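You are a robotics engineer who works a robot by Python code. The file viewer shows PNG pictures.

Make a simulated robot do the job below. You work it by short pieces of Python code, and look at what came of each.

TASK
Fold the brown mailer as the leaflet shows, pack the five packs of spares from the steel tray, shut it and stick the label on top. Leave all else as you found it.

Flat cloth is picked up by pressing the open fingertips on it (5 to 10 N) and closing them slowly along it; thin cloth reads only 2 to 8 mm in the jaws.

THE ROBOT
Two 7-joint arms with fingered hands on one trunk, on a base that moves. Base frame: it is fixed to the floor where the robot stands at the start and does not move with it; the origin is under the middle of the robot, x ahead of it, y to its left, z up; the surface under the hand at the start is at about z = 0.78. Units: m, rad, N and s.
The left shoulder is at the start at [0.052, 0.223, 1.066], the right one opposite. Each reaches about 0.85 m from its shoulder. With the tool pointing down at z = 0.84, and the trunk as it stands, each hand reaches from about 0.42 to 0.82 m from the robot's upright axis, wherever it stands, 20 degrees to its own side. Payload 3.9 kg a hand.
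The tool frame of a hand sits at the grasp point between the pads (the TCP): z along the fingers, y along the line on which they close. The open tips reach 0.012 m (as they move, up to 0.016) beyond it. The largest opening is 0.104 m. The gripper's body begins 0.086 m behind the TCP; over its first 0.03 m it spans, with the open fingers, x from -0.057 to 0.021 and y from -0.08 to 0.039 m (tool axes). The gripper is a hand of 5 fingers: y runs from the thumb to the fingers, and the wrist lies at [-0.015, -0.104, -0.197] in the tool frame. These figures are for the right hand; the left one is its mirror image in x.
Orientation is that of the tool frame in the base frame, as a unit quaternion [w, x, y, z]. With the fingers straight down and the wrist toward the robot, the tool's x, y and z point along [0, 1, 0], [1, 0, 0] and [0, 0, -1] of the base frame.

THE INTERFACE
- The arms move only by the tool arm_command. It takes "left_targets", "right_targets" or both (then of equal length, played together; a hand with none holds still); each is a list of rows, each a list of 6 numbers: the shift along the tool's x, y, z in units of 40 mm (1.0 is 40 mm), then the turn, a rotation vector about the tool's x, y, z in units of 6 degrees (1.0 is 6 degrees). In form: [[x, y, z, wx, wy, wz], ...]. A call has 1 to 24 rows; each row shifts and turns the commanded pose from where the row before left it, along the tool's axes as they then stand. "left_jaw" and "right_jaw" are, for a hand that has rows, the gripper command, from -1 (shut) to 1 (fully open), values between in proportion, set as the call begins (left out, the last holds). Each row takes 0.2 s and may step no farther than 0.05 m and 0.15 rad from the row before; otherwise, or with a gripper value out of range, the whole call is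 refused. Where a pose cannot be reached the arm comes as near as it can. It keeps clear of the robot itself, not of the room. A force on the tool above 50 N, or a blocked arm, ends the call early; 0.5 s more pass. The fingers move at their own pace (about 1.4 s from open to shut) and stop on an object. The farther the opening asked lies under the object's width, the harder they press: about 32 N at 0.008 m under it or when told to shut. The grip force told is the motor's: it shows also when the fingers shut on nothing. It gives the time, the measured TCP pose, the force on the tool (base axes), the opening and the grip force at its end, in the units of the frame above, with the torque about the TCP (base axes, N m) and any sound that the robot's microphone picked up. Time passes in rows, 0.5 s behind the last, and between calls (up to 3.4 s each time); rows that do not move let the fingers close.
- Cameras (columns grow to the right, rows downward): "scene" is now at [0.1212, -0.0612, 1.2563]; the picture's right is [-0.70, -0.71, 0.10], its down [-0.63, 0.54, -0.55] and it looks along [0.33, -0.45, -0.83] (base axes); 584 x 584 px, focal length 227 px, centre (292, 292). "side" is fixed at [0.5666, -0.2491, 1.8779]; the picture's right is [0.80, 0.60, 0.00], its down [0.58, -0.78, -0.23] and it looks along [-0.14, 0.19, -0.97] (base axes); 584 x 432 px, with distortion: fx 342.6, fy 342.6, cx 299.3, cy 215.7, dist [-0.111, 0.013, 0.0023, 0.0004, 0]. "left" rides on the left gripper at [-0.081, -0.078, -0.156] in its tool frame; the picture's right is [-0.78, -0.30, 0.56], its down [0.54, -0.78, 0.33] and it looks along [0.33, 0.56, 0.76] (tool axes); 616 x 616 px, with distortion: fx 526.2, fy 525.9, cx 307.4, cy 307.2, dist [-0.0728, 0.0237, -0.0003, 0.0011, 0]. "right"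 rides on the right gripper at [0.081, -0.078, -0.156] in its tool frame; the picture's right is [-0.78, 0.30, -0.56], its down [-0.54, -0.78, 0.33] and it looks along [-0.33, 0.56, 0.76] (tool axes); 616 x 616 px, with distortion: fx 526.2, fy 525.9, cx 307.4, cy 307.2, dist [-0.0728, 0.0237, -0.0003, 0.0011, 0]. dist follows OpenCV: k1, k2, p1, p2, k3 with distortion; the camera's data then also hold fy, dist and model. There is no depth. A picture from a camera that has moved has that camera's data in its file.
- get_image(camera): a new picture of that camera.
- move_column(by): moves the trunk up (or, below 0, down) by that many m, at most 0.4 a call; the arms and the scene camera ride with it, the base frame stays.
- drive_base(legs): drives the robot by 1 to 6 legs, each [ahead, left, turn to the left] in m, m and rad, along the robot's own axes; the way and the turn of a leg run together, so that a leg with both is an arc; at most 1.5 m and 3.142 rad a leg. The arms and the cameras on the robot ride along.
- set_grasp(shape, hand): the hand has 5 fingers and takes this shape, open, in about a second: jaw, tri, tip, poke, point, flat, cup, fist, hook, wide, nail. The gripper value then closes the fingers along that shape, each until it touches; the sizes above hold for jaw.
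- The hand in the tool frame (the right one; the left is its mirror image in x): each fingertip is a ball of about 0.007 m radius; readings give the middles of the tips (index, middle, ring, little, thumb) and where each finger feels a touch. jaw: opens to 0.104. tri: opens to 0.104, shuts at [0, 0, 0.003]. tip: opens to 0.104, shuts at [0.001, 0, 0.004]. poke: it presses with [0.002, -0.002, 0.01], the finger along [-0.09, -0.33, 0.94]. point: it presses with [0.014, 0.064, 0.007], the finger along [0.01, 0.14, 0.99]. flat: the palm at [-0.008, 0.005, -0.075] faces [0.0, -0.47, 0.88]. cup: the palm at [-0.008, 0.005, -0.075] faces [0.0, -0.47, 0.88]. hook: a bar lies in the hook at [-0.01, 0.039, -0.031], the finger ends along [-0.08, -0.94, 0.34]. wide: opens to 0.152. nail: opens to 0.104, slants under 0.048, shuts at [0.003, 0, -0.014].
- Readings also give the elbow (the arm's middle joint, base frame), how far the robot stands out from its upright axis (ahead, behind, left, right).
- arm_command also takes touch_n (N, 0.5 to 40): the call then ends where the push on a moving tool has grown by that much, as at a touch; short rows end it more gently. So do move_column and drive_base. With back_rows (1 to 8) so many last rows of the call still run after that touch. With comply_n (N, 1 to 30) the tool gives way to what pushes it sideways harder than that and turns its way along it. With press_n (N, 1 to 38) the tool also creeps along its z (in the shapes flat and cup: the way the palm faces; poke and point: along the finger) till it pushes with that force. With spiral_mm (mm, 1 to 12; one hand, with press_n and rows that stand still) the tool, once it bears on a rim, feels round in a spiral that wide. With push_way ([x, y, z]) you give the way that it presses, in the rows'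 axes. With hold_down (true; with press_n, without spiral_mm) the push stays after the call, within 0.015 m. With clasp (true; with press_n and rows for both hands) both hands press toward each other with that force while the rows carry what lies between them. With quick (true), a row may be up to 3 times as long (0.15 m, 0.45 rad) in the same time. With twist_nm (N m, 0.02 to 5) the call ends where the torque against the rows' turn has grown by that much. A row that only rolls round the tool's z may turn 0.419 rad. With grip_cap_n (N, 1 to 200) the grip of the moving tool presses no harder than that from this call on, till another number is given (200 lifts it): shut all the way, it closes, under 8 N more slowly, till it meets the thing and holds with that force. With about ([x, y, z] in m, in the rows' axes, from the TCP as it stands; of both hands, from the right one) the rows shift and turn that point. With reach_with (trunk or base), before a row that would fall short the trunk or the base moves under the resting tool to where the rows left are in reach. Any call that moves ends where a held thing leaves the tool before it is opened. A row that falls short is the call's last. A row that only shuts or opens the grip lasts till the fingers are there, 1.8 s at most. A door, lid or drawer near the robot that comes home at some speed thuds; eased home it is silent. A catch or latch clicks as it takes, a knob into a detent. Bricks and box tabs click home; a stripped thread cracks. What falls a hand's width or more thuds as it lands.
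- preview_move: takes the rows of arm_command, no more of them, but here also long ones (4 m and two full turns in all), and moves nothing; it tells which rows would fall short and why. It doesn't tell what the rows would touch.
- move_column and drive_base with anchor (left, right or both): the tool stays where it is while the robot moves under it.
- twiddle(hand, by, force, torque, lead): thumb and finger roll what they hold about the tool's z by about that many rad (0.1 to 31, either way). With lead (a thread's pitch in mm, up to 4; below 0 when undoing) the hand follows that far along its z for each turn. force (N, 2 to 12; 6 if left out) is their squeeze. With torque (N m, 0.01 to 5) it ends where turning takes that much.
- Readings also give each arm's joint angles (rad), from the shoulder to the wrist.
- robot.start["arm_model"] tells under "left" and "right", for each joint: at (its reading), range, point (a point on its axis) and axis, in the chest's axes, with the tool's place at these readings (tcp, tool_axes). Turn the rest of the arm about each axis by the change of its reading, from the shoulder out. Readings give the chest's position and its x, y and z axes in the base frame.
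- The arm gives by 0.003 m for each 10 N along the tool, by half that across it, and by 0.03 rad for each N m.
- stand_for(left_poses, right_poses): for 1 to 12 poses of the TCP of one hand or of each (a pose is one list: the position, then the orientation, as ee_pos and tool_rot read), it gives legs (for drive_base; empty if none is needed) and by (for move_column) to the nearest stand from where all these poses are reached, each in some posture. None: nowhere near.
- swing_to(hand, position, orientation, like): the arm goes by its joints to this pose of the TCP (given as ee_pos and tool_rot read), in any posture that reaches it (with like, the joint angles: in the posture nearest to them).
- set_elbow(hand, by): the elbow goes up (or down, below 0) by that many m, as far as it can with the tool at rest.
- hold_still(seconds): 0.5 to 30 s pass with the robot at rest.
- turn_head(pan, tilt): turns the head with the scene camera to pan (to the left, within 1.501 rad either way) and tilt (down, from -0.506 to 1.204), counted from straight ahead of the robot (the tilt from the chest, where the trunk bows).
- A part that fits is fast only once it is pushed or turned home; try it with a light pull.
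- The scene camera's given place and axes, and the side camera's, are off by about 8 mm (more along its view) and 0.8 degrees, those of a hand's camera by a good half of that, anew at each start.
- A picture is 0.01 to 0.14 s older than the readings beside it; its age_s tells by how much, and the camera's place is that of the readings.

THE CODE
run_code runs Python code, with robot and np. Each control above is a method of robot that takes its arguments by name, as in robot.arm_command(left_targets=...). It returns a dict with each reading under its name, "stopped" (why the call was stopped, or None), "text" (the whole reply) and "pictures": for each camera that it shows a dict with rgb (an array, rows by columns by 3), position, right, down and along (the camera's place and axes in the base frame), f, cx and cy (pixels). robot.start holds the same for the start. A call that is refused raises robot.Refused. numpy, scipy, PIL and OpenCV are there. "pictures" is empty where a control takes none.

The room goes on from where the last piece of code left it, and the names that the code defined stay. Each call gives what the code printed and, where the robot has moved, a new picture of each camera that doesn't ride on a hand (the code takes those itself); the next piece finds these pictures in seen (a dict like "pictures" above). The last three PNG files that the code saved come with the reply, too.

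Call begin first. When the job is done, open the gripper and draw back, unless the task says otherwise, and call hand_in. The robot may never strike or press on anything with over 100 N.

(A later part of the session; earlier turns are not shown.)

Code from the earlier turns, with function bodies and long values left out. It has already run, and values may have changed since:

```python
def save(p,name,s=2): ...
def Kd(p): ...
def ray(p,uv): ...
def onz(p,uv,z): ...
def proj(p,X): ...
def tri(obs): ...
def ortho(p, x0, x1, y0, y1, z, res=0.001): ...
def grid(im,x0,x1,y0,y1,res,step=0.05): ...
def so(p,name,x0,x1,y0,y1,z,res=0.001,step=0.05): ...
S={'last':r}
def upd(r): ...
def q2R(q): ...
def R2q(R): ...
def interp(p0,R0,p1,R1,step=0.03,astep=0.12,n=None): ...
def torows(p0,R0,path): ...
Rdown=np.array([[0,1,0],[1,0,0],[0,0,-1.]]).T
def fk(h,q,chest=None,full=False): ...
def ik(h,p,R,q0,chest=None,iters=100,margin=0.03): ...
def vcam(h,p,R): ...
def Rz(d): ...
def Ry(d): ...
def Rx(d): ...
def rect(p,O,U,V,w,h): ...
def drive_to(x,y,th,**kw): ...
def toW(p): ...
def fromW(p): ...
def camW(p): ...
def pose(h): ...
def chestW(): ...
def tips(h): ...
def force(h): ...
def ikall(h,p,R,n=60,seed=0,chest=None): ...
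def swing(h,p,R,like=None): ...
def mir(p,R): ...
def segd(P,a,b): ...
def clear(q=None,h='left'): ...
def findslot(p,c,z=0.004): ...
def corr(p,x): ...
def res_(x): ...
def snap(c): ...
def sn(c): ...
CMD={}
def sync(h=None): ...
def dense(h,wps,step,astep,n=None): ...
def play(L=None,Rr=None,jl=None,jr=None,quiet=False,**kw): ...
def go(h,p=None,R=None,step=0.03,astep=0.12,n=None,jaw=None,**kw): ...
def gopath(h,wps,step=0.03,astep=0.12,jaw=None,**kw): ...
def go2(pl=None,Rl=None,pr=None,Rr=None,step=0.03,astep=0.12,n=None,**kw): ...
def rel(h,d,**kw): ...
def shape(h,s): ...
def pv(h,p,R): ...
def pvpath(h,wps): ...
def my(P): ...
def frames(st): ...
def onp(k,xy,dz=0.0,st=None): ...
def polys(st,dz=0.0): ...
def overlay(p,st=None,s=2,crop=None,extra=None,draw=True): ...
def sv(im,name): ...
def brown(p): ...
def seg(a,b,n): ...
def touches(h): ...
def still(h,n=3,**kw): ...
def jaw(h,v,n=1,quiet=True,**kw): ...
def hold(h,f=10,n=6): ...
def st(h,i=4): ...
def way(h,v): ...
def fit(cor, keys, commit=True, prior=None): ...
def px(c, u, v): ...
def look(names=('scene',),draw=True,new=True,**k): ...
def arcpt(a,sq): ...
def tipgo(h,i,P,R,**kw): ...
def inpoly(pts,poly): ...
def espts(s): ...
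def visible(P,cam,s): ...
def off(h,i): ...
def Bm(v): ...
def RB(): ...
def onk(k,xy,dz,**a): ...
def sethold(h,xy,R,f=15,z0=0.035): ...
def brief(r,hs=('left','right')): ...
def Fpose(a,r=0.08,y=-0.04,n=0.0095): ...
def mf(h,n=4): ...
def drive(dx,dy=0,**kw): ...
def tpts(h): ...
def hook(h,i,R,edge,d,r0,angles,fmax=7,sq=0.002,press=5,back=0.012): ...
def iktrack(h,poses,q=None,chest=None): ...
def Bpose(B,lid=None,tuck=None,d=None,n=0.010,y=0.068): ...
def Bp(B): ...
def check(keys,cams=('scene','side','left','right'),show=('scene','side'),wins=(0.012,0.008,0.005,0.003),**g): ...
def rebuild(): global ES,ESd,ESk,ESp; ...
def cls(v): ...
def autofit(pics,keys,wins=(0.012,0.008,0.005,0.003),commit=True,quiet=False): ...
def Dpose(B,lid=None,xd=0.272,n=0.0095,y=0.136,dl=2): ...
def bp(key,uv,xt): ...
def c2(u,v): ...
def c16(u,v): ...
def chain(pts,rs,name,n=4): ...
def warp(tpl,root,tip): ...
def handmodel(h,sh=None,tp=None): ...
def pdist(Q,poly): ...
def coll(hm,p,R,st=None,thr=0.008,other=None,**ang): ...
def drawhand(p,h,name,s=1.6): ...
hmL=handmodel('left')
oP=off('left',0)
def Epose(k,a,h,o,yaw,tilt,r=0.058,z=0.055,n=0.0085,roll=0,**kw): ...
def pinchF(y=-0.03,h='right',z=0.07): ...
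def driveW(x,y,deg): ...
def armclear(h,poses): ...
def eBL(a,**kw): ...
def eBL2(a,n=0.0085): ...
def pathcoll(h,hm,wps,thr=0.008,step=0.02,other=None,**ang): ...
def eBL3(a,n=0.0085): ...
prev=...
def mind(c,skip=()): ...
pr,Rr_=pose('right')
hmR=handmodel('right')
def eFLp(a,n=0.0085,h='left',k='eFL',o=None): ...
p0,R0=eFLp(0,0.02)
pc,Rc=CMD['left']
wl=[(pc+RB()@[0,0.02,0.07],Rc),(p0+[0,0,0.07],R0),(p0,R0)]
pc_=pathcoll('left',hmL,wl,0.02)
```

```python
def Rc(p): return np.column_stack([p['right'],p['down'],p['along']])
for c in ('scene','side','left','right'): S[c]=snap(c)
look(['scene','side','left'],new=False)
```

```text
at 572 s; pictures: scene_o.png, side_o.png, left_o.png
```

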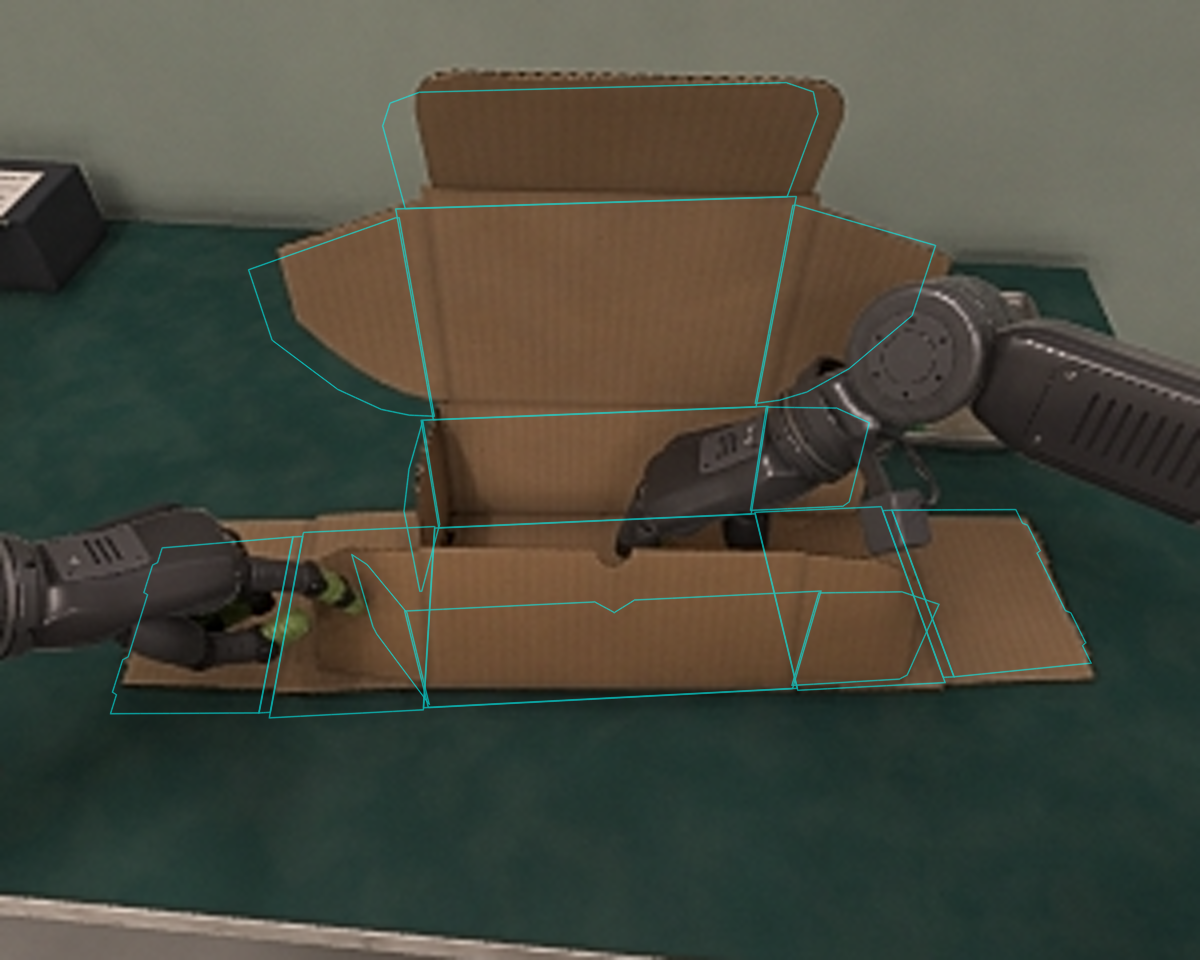

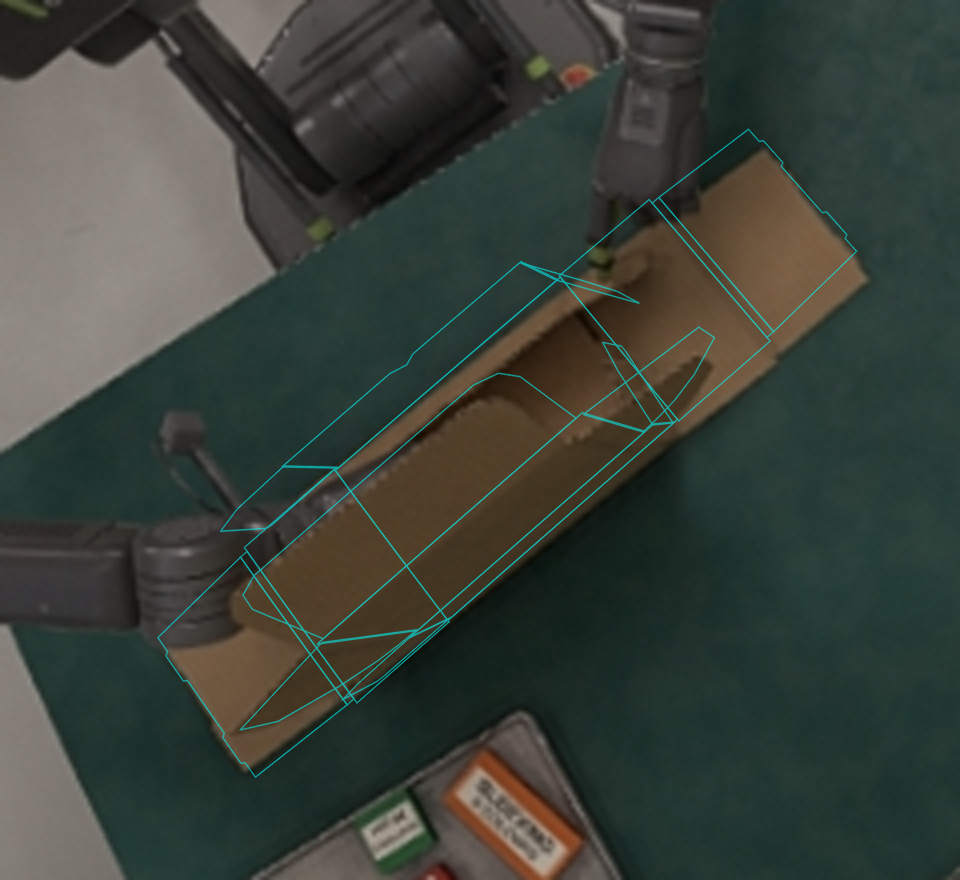

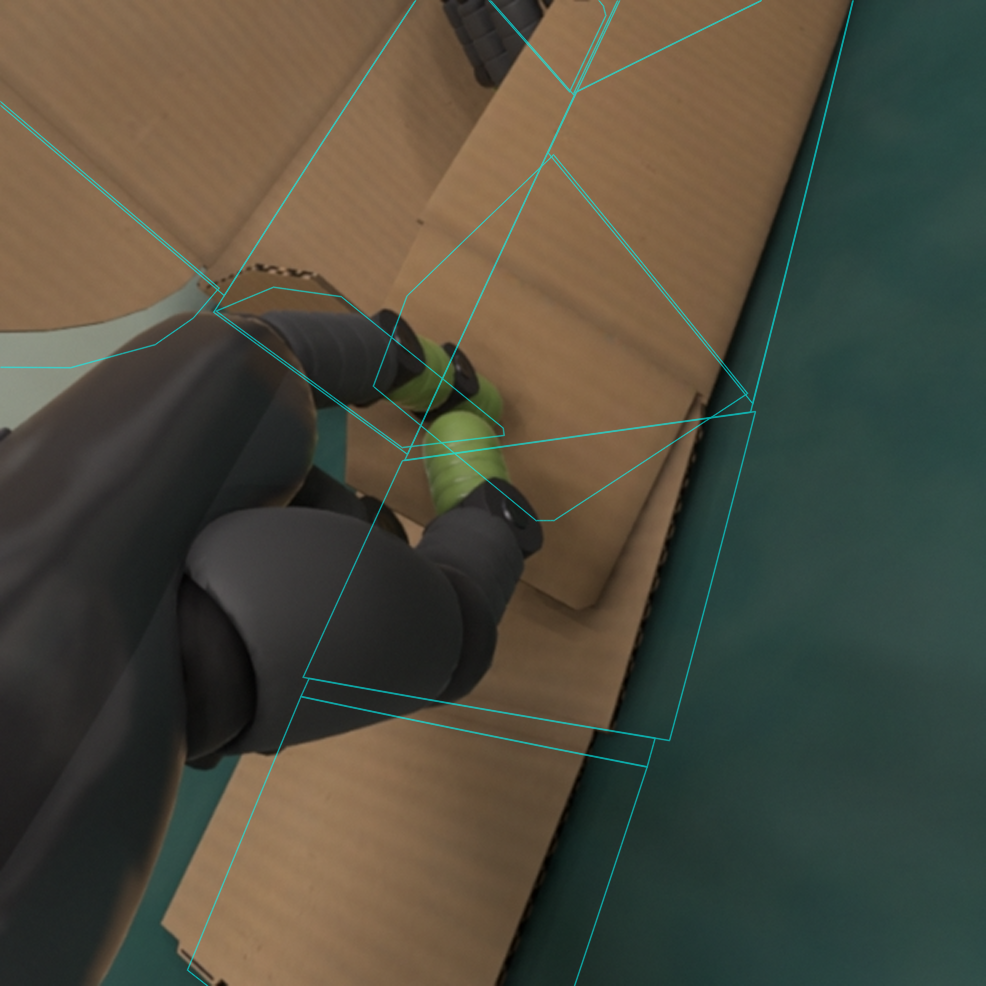

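```python
gopath('left',[eFLp(b) for b in (50,40,30,20,10,0)]+[eFLp(0,0.025)],quiet=True); st('left',0)
check(['x','y','yaw','F','eFL','B','lid','eBL','eFR'],show=('scene','side','left'),eFL=3,F=97,yaw=4,x=-0.05,y=-0.127,wins=(0.016,0.012,0.008,0.005,0.003))
```

```text
left tcp [-0.2253  0.0772  0.0435] tip [-0.1801  0.0333  0.0601] F [-0.6 -0.8  0.7] None | other F [ 2.2 -1.7 12.8]
{'x': -0.0473, 'y': -0.1261, 'yaw': 4.7, 'F': 93.1, 'eFL': 3.2, 'B': 84.4, 'lid': 7.3, 'eBL': 83.4, 'eFR': 0.0} {'F': 111, 'eFL': 34, 'B': 42, 'lid': 44, 'eBL': 65, 'eFR': 15} [[0.2, -0.4, -0.4], [0.2, 0.3, 0.0], [-0.2, 0.1, 0.1], [-0.2, 0.0, 0.0]]
at 574 s; pictures: scene, side, scene_o.png, side_o.png, left_o.png
```

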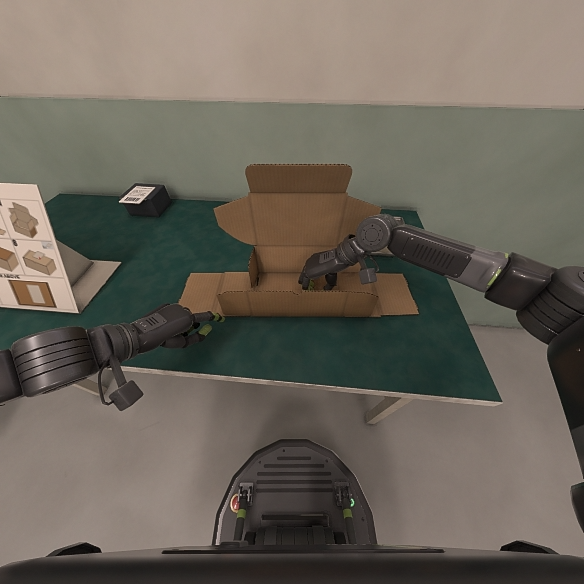

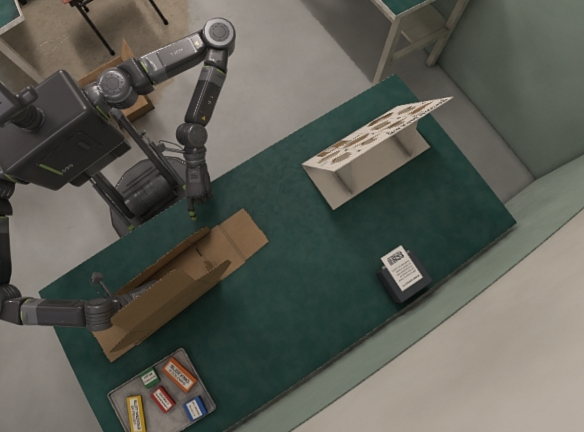

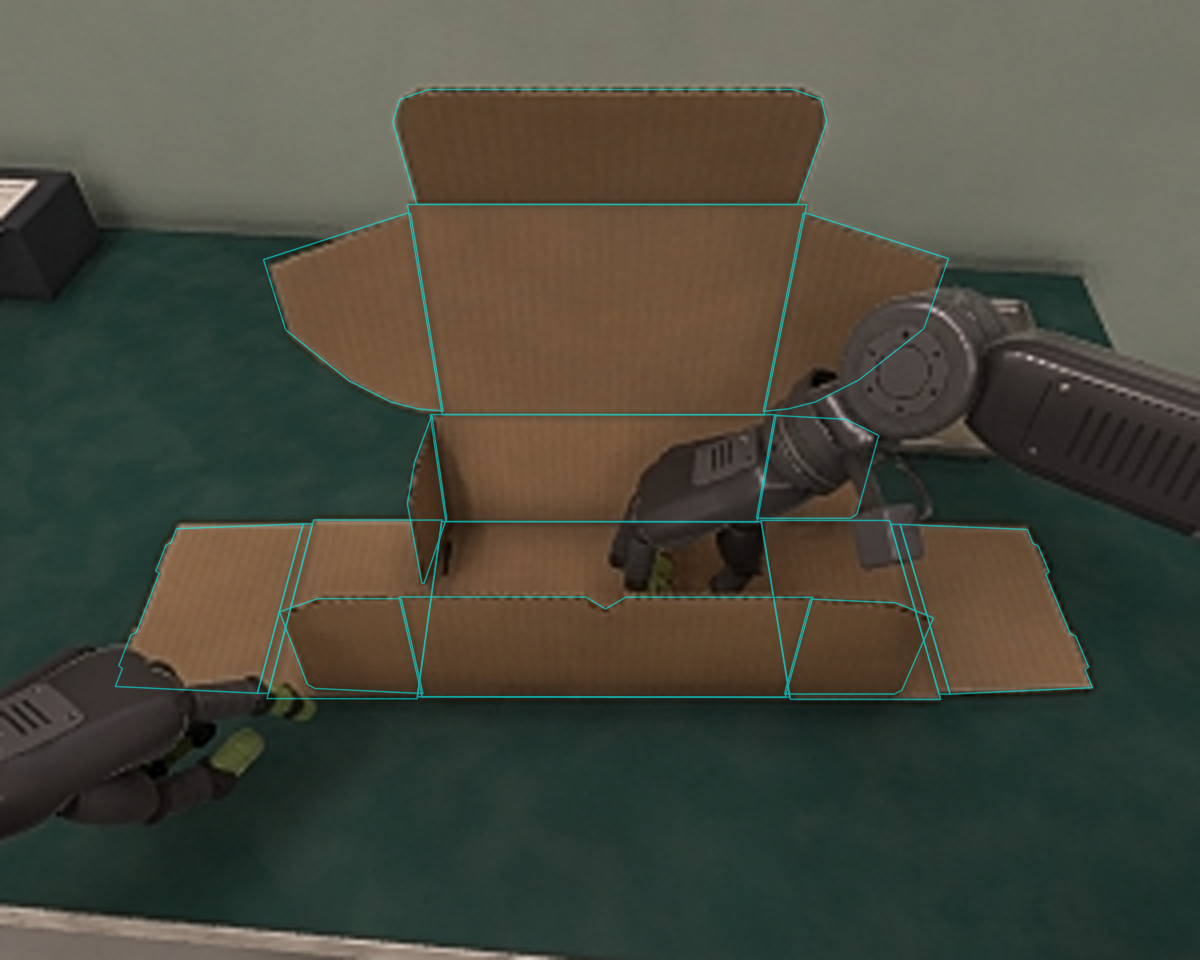

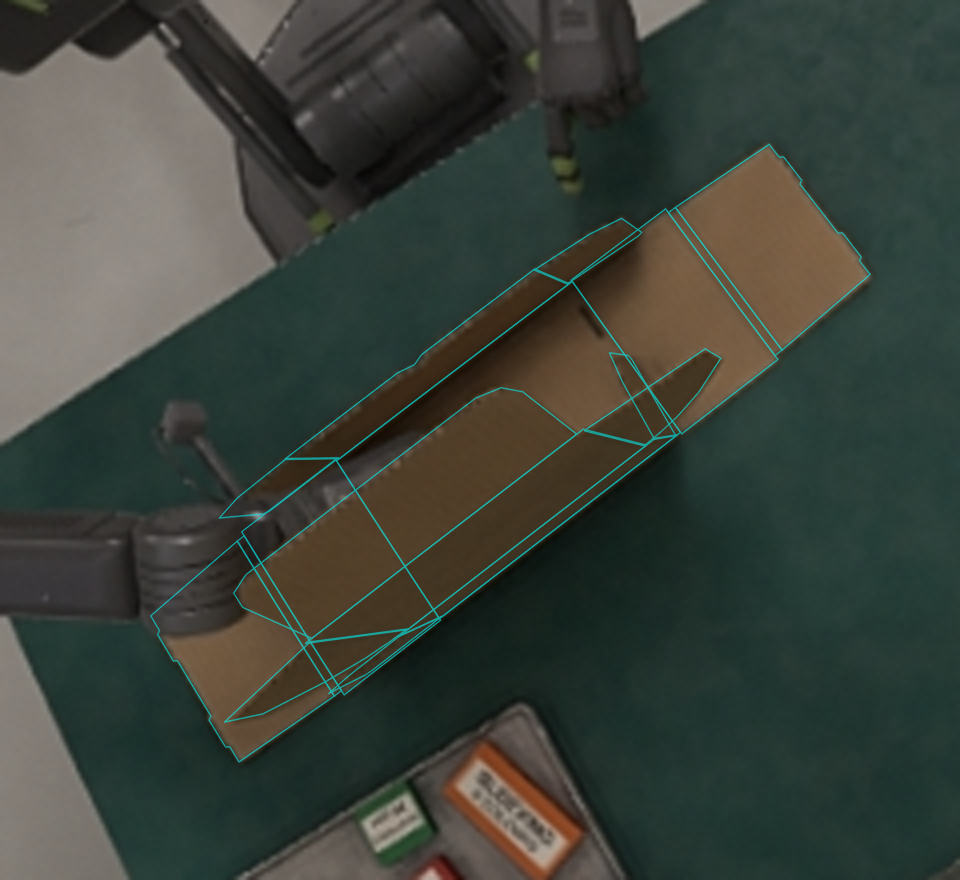

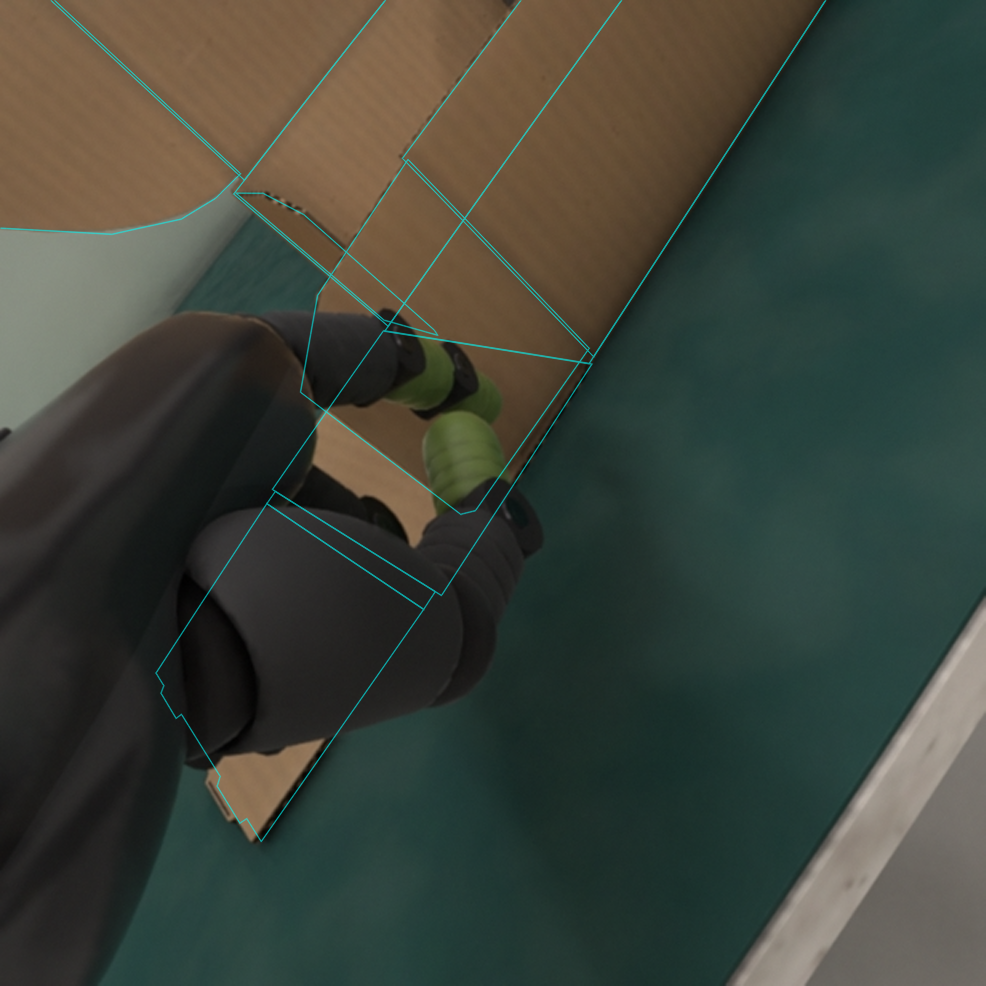

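```python
pr,Rr_=pose('right'); hmR=handmodel('right')
for a,F in ((0,93),(30,93),(60,92),(90,91),(110,90),(130,89)):
    o=[]
    for yaw in (-20,-40,-60,-70,-80,-90,-100):
        for tilt in (-15,-30,-45):
            p,R=Epose('eFL',a,'left',oP,yaw,tilt,z=0.018,r=0.06,F=F)
            c=coll(hmL,p,R,thr=0.02,other=(hmR,pr,Rr_),eFL=a,F=F)
            sh=[d for k,n,d in c if (k,n)==('eFL','index')][0]
            c=[x for x in c if not (x[1].startswith('index') and x[0] in('eFL','base','sL','table'))]
            o.append((yaw,tilt,round(float(mind(c))),round(sh)))
    print(a,[x for x in o if x[2]>3 and x[3]>-2])
```

```text
0 [(-20, -15, 99, 1), (-20, -30, 11, 2), (-40, -15, 99, 1), (-40, -30, 11, 1), (-60, -15, 99, 0), (-60, -30, 11, 1), (-70, -15, 99, 0), (-70, -30, 11, 0), (-80, -15, 20, 0), (-80, -30, 8, 0), (-90, -30, 8, -1)]
30 [(-20, -15, 99, 1), (-20, -30, 10, 2), (-40, -15, 99, 1), (-40, -30, 10, 2), (-60, -15, 99, 1), (-60, -30, 6, 2), (-70, -15, 99, 1), (-70, -30, 6, 1), (-80, -15, 99, 1), (-80, -30, 6, 1), (-90, -15, 99, 0), (-90, -30, 6, 1), (-100, -15, 99, 0), (-100, -30, 6, 0)]
60 [(-20, -15, 99, 1), (-20, -30, 7, 2), (-40, -15, 99, 1), (-40, -30, 6, 2), (-60, -15, 99, 1), (-60, -30, 6, 2), (-70, -15, 99, 1), (-70, -30, 6, 2), (-80, -15, 99, 1), (-80, -30, 6, 2), (-90, -15, 99, 1), (-90, -30, 6, 2), (-100, -15, 99, 1), (-100, -30, 6, 1)]
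90 [(-20, -15, 7, 0), (-20, -30, 7, 1), (-40, -15, 13, 1), (-40, -30, 7, 1), (-60, -15, 13, 1), (-60, -30, 7, 2), (-70, -15, 13, 1), (-70, -30, 7, 2), (-80, -15, 13, 1), (-80, -30, 7, 2), (-90, -15, 13, 1), (-90, -30, 7, 2), (-100, -15, 13, 1), (-100, -30, 7, 2)]
110 [(-40, -15, 7, 0), (-40, -30, 8, 1), (-60, -15, 19, 1), (-60, -30, 8, 1), (-70, -15, 19, 1), (-70, -30, 8, 2), (-80, -15, 16, 1), (-80, -30, 8, 2), (-90, -15, 13, 1), (-90, -30, 8, 2), (-100, -15, 8, 1), (-100, -30, 8, 2)]
130 [(-60, -15, 7, 0), (-60, -30, 8, 1), (-70, -15, 13, 1), (-70, -30, 9, 1), (-80, -15, 8, 1), (-80, -30, 9, 1)]
at 574 s; pictures: none, as the robot has not moved
```

```python
def eFp(a,n=0.0085,h='left',k='eFL',o=None):
    sg=1 if h=='left' else -1
    return Epose(k,a,h,oP if o is None else o,sg*np.interp(a,[0,60,90,130],[-45,-55,-62,-72]),-15,z=0.018,r=0.06,n=n,F=np.interp(a,[0,60,90,130],[93,92,91,89]))
def sweep(h,f,a0,angs,fmax=6,i=0):
    prev=a0
    for a in angs:
        gopath(h,[f(b) for b in np.linspace(prev,a,4)[1:]],quiet=True); prev=a; print(a,end=' '); st(h,i)
        if np.linalg.norm(force(h))>fmax or S['bad']: print('STOP'); break
    return prev
go('left',*eFp(0,0.025),quiet=True)
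go('left',*eFp(0,0.010),step=0.005,quiet=True); st('left',0)
aa=sweep('left',eFp,0,(10,20,30,45,60))
check(['x','y','yaw','F','eFL'],show=('scene','left'),eFL=aa-3,F=93)
```

```text
left tcp [-0.1851  0.0919  0.0003] tip [-0.147   0.0419  0.0173] F [-0.7  0.1  0.2] None | other F [ 1.9  0.6 13.8]
10 left tcp [-0.1726  0.0946 -0.001 ] tip [-0.1358  0.0435  0.0158] F [-1.4 -1.1 -0.4] left_touch: [[-0.0113, 0.0688, 0.005], -, -, -, -] | other F [ 2.2 -0.1 14.1]
20 left tcp [-0.1611  0.0942 -0.0017] tip [-0.1274  0.0431  0.0133] F [-2.3  0.2  1. ] left_touch: [[-0.0092, 0.0693, 0.005], -, -, -, -] | other F [ 2.6 -0.3 13.3]
30 left tcp [-0.1505  0.0941 -0.0001] tip [-0.1184  0.0419  0.0148] F [-1.3  0.4  0.2] left_touch: [[-0.01, 0.0677, 0.0044], -, -, -, -] | other F [ 2.1 -0.  14.7]
45 left tcp [-0.1328  0.0878 -0.0024] tip [-0.102   0.0347  0.0141] F [-0.   0.7 -0.1] left_touch: [[-0.0095, 0.0704, 0.005], -, -, -, -] | other F [ 3.1 -1.8 15. ]
60 left tcp [-0.1178  0.0799 -0.0025] tip [-0.0898  0.0245  0.0146] F [-1.9  2.1 -0.4] left_touch: [[-0.0104, 0.0692, 0.0053], -, -, -, -] | other F [ 2.3  0.1 13.6]
{'x': -0.0469, 'y': -0.1264, 'yaw': 4.6, 'F': 92.0, 'eFL': 56.5} {'F': 93, 'eFL': 37} [[0.3, 0.1, -0.6], [-0.1, 0.4, 0.2], [-0.2, -0.1, 0.1], [0.0, -0.3, -0.5]]
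at 582 s; pictures: scene, side, scene_o.png, left_o.png
```

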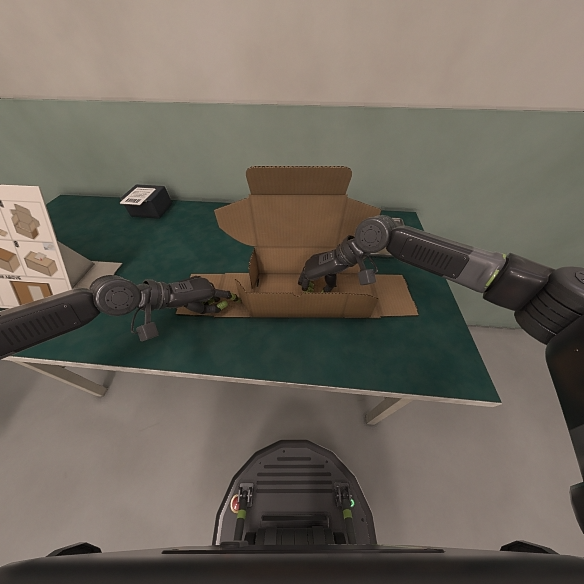

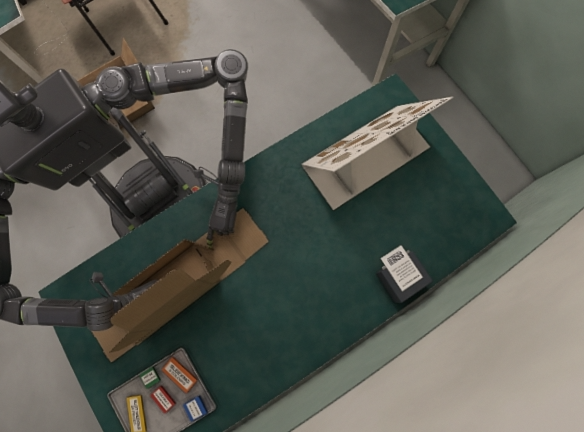

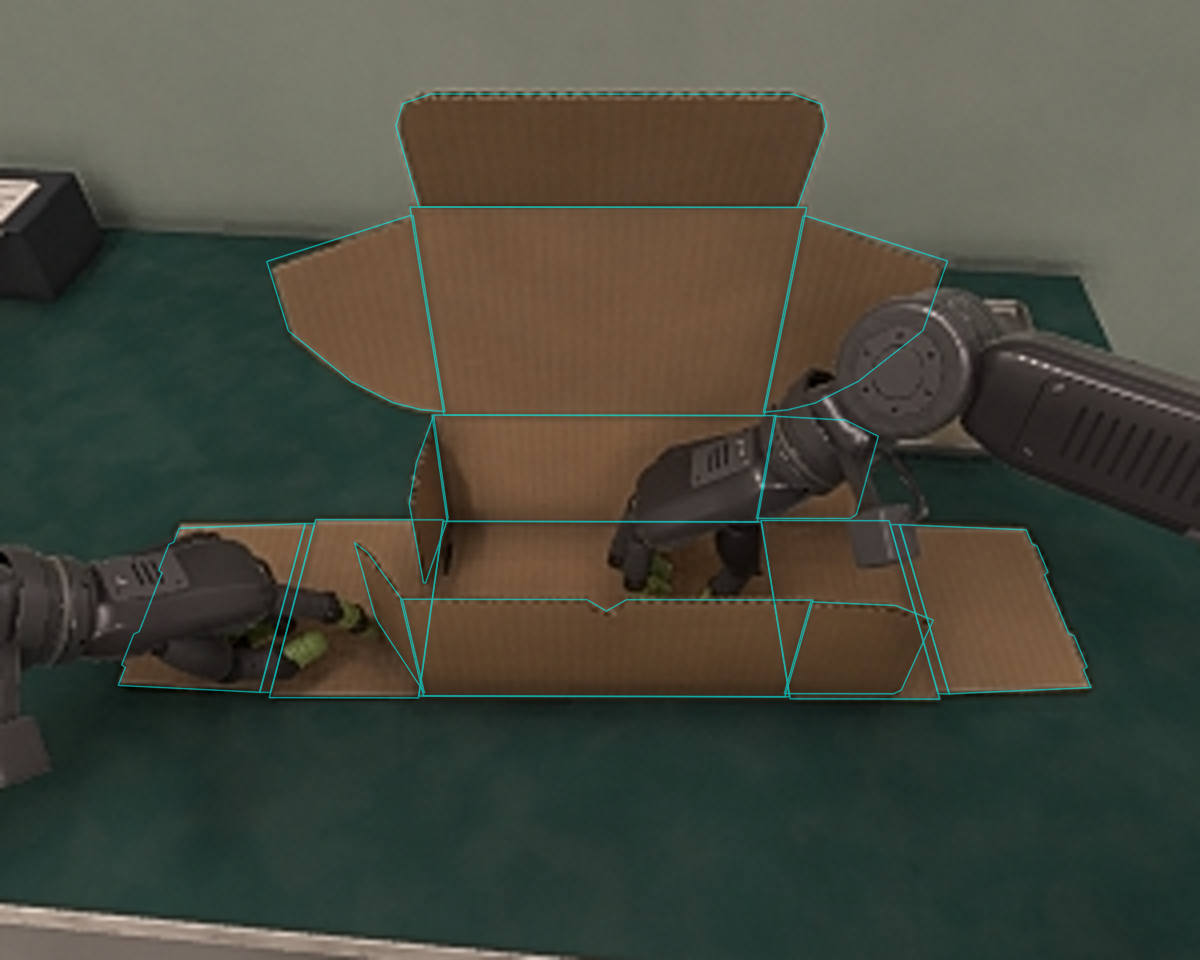

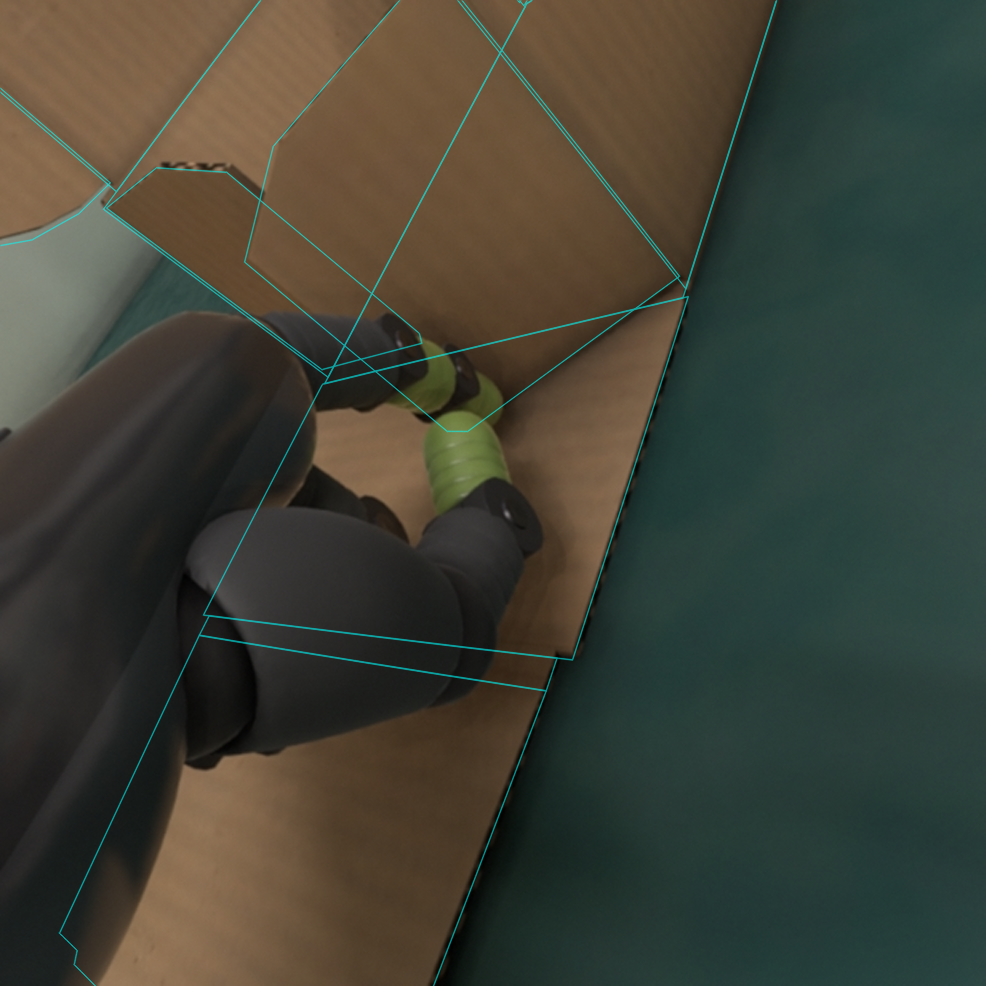

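```python
aa=sweep('left',eFp,60,(70,80,90,100,115,130))
check(['x','y','yaw','F','eFL'],show=('scene',),eFL=aa-4,F=90)
if aa==130:
    sweep('left',eFp,130,(100,70))
    check(['x','y','yaw','F','eFL','B','lid','eBL'],show=('scene','left'),eFL=84,F=90)
```

```text
70 left tcp [-0.1079  0.0718 -0.0018] tip [-0.0823  0.0158  0.014 ] F [-1.2  0.7 -0.1] left_touch: [[-0.0189, 0.0667, 0.006], -, -, -, -] | other F [ 2.2 -0.1 13.6]
80 left tcp [-0.0998  0.0618 -0.0021] tip [-0.076   0.0044  0.0129] F [-1.  -0.5  0.5] left_touch: [[-0.0184, 0.068, 0.0059], -, -, -, -] | other F [ 2.7 -1.7 15.3]
90 left tcp [-0.0953  0.052  -0.0007] tip [-0.0731 -0.0057  0.0166] F [-0.6  0.9 -0.2] left_touch: [[-0.0177, 0.0674, 0.0053], -, -, -, -] | other F [ 1.7 -1.1 13.5]
100 left tcp [-0.0926  0.0437 -0.0018] tip [-0.0756 -0.0162  0.0149] F [-0.4  0.7 -0.5] left_touch: [[-0.0191, 0.0693, 0.0057], -, -, -, -] | other F [ 1.1 -1.1 14.5]
115 left tcp [-0.0893  0.0297  0.0005] tip [-0.0736 -0.03    0.015 ] F [ 0.7  1.  -0.2] left_touch: [[-0.0181, 0.0677, 0.0063], -, -, -, -] | other F [ 1.8 -0.  14.4]
130 left tcp [-0.0917  0.0155  0.0003] tip [-0.0812 -0.046   0.0167] F [ 1.1  1.1 -0.6] left_touch: [[-0.0181, 0.0683, 0.0058], -, -, -, -] | other F [ 1.9 -0.5 15.3]
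{'x': -0.0472, 'y': -0.1263, 'yaw': 4.6, 'F': 87.5, 'eFL': 129.9} {'F': 117, 'eFL': 47} [[0.3, -0.0, -0.9], [-0.1, 0.3, 0.2], [-0.2, -0.0, -0.0], [0.0, -0.3, -0.4]]
100 left tcp [-0.0928  0.044  -0.0012] tip [-0.0755 -0.016   0.0148] F [ 0.1 -0.4  0.4] left_touch: [[-0.0207, 0.0696, 0.0054], -, -, -, -] | other F [ 0.6 -0.5 15.5]
70 left tcp [-0.1082  0.0731 -0.0017] tip [-0.0825  0.017   0.0134] F [0.3 0.1 0.3] None | other F [ 0.5  0.7 13.6]
{'x': -0.0473, 'y': -0.1264, 'yaw': 4.6, 'F': 87.5, 'eFL': 84.9, 'B': 84.7, 'lid': 6.5, 'eBL': 83.7} {'F': 106, 'eFL': 57, 'B': 51, 'lid': 49, 'eBL': 56} [[0.1, 0.2, -0.8], [-0.2, 0.8, 0.1], [-0.3, -0.5, -0.6], [0.4, -0.5, -0.1]]
at 592 s; pictures: scene, side, scene_o.png, left_o.png
```

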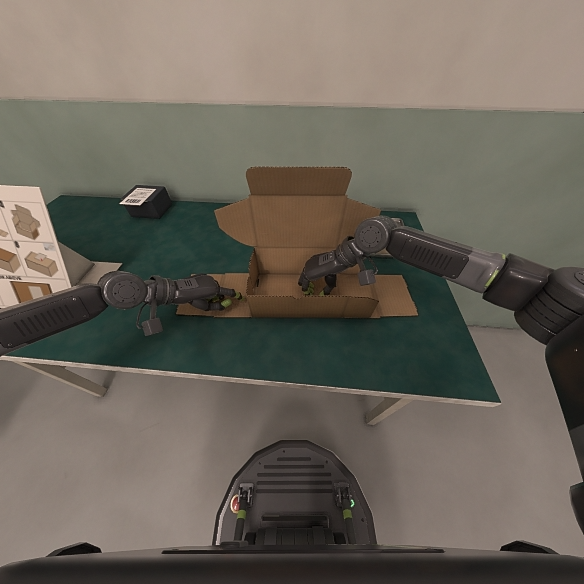

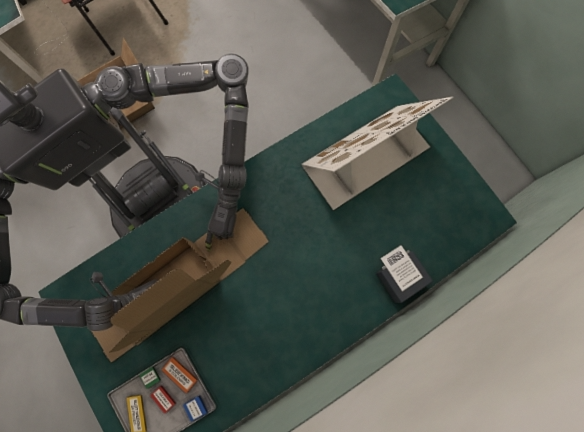

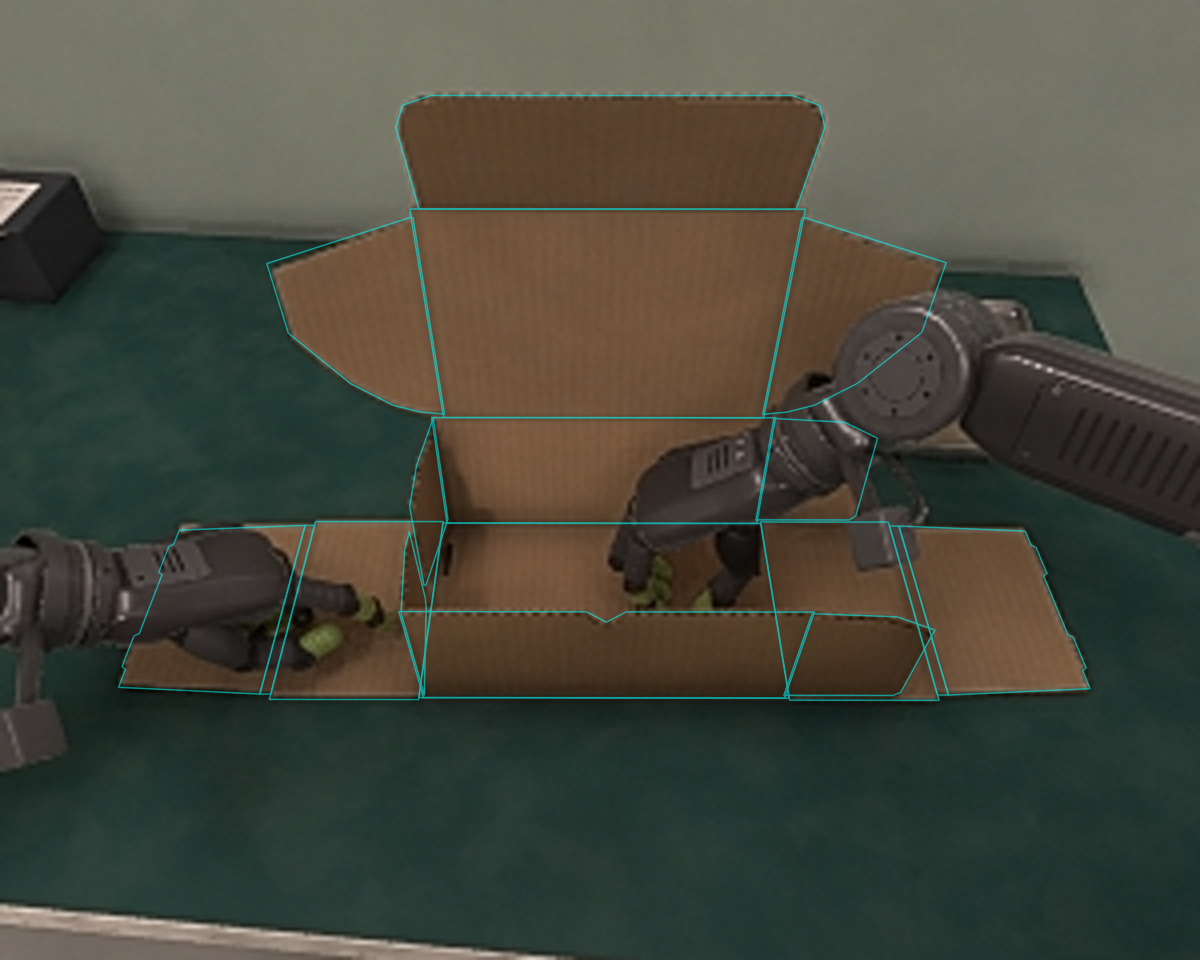

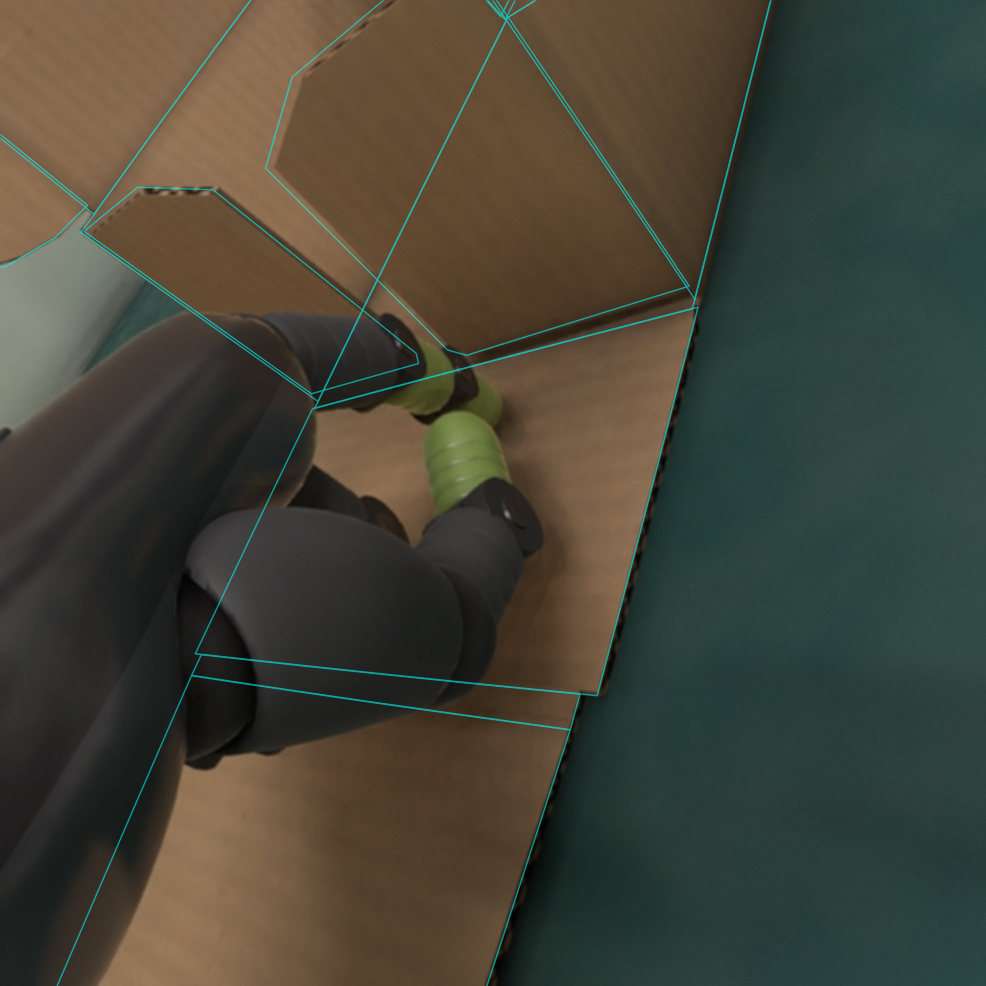

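```python
rel('left',RB()@[0,0.03,0.0],quiet=True); rel('left',(0,0.0,0.15),quiet=True)
shape('left','jaw'); sync('left'); jaw('left',-0.7,6)
sync('right'); rel('right',(0,0,0.03),step=0.01,quiet=True)
Rh=RB()@Rz(80)@Rdown
w=[(Bm((-0.01,-0.2,0.07)),Rh),(Bm((-0.02,-0.30,0.13)),Rh)]
print(pathcoll('right',hmR,w,0.02)); gopath('right',w)
shape('right','point'); sync('right'); still('right',3,quiet=True)
hmJL=handmodel('left'); hmPR=handmodel('right'); oPR=off('right',0); print(oPR,oP)
RhL=RB()@Rz(-80)@Rdown
for yy in (0.02,0.04):
    p=Bm((-0.012,yy,0.014)); print(yy,coll(hmJL,p,RhL,thr=0.02))
wl=[(Bm((-0.02,0.12,0.15)),RhL),(Bm((-0.02,0.03,0.13)),RhL),(Bm((-0.012,0.03,0.04)),RhL)]
print(pathcoll('left',hmJL,wl,0.02)); armclear('left',dense('left',wl,0.05,0.3))
```

```text
{}
t=602.1 | right p=[-0.041  -0.4295  0.1222] F=[ 0.4 -0.7 -0.3] op=0.0161 g=0.1 el=[-0.31 -0.64  0.28]
[0.0139 0.0636 0.0001] [-0.0136  0.0636 -0.0012]
0.02 [('base', 'index', 2.1), ('base', 'index_tip', -0.7), ('base', 'little', 18.6), ('base', 'little_tip', 15.9), ('base', 'middle', 2.5), ('base', 'middle_tip', -0.1), ('base', 'ring', 7.1), ('base', 'ring_tip', 4.4), ('base', 'thumb', 4.8), ('base', 'thumb_tip', 0.5), ('table', 'index_tip', np.float64(2.3))]
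0.04 [('base', 'index', 2.1), ('base', 'index_tip', -0.7), ('base', 'little', 18.6), ('base', 'little_tip', 15.9), ('base', 'middle', 2.5), ('base', 'middle_tip', -0.1), ('base', 'ring', 7.1), ('base', 'ring_tip', 4.4), ('base', 'thumb', 4.8), ('base', 'thumb_tip', 0.5), ('table', 'index_tip', np.float64(2.3))]
{}
err mm, margin, leaflet [(np.float64(0.2), 0.69, 0.241), (np.float64(0.2), 0.79, 0.251), (np.float64(0.3), 0.84, 0.26), (np.float64(0.1), 0.89, 0.265), (np.float64(0.1), 0.94, 0.267), (np.float64(0.1), 0.94, 0.257), (np.float64(0.1), 0.92, 0.248)]
at 605 s; pictures: scene, side
```

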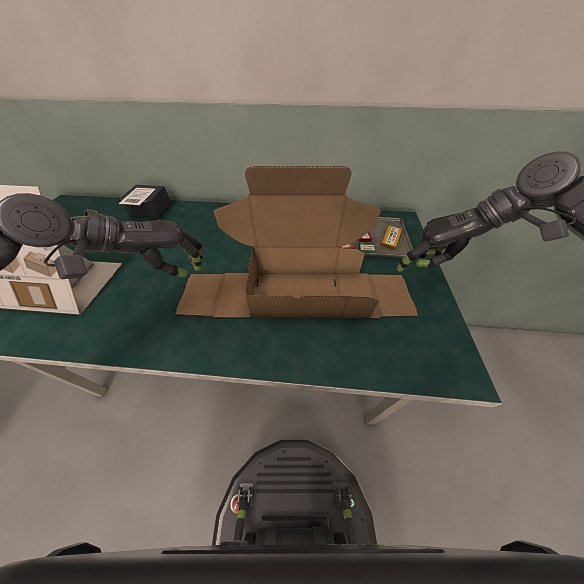

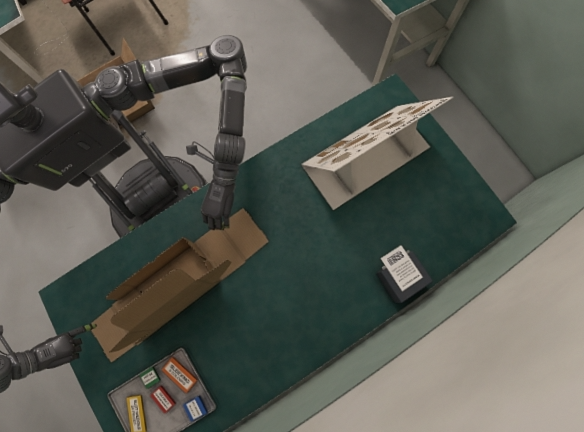

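```python
gopath('left',wl,quiet=True); sethold('left',(-0.012,0.03),RhL,15)
check(['x','y','yaw','F','B','lid','eBL','eFL','eBR','eFR'],show=('scene',))
pl,Rl=pose('left'); hmJL=handmodel('left')
def eBRp(a,n=0.0085,z=0.035):
    return Epose('eBR',a,'right',oPR,np.interp(a,[0,50,90,110,130],[90,60,50,40,35]),np.interp(a,[0,50,90,130],[-22,-18,-8,0]),z=z,r=0.06,n=n,B=np.interp(a,[0,20,90,130],[84.5,89,89,85]))
for a in (0,20,45,60,75,90,105,120,130):
    p,R=eBRp(a); print(a,p.round(3),coll(hmPR,p,R,eBR=a,other=(hmJL,pl,Rl),B=float(np.interp(a,[0,20,90,130],[84.5,89,89,85]))))
p0,R0=eBRp(0,0.022)
wr=[(Bm((0.05,-0.275,0.09)),R0),(p0+RB()@[0,-0.035,0.01],R0),(p0,R0)]
print(pathcoll('right',hmPR,wr,0.02)); armclear('right',dense('right',wr,0.05,0.3)+[eBRp(a) for a in (0,30,60,90,130)])
X=hmPR[1]@R0.T+p0; print('max x',(X[:,0]+hmPR[2]).max(), 'low parts',(X[:,0]+hmPR[2])[X[:,2]-hmPR[2]<0.05].max())
```

```text
t=611.1 STOP:stopped in row 10 (left hand): the force on the tool changed by as much as was asked; the  | left p=[-0.0623 -0.0978  0.0149] F=[-0.2  0.  -1.2] op=0.0152 g=8.3 el=[-0.28  0.23  0.25]
t=612.6 | left p=[-0.0609 -0.0982  0.015 ] F=[ 0.5 -2.4 16.3] op=0.0174 g=0.2 el=[-0.28  0.23  0.24]
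{'x': -0.0473, 'y': -0.1253, 'yaw': 4.5, 'F': 87.0, 'B': 85.7, 'lid': 5.3, 'eBL': 84.7, 'eFL': 84.8, 'eBR': 0.6, 'eFR': -2.3} {'F': 126, 'B': 42, 'lid': 46, 'eBL': 18, 'eFL': 16, 'eBR': 32, 'eFR': 62} [[0.3, -0.4, -0.5], [0.3, -0.0, 0.1], [-0.4, 0.0, 0.3], [-0.2, 0.4, -0.1]]
0 [ 0.073 -0.35   0.012] [('eBR', 'index', -1.1), ('eBR', 'index_tip', -0.0)]
20 [ 0.037 -0.354  0.015] [('eBR', 'index', 0.2), ('eBR', 'index_tip', 0.0)]
45 [-0.004 -0.345  0.017] [('eBR', 'index', 0.4), ('eBR', 'index_tip', 0.0)]
60 [-0.023 -0.335  0.02 ] [('eBR', 'index', 0.6), ('eBR', 'index_tip', -0.0)]
75 [-0.036 -0.321  0.025] [('eBR', 'index', 0.6), ('eBR', 'index_tip', 0.0)]
90 [-0.046 -0.305  0.029] [('eBR', 'index', 0.5), ('eBR', 'index_tip', 0.0)]
105 [-0.054 -0.286  0.034] [('eBR', 'index', 0.5), ('eBR', 'index_tip', 0.0)]
120 [-0.055 -0.267  0.038] [('eBR', 'index', 0.4), ('eBR', 'index_tip', 0.0)]
130 [-0.053 -0.256  0.041] [('eBR', 'index', 0.3), ('eBR', 'index_tip', 0.0)]
{('eBR', 'index'): 14.2, ('eBR', 'index_tip'): 14.8}
err mm, margin, leaflet [(np.float64(0.1), 0.58, 0), (np.float64(0.1), 0.43, 0), (np.float64(4.0), 0.09, 0), (np.float64(42.3), 0.17, 0), (np.float64(25.6), 0.16, 0), (np.float64(14.9), 0.09, 0), (np.float64(67.4), 0.03, 0), (np.float64(136.9), 0.03, 0), (np.float64(171.2), 0.03, 0), (np.float64(186.6), 0.03, 0)]
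max x 0.1697075554220812 low parts 0.13484363522391932
at 613 s; pictures: scene, side, scene_o.png
```

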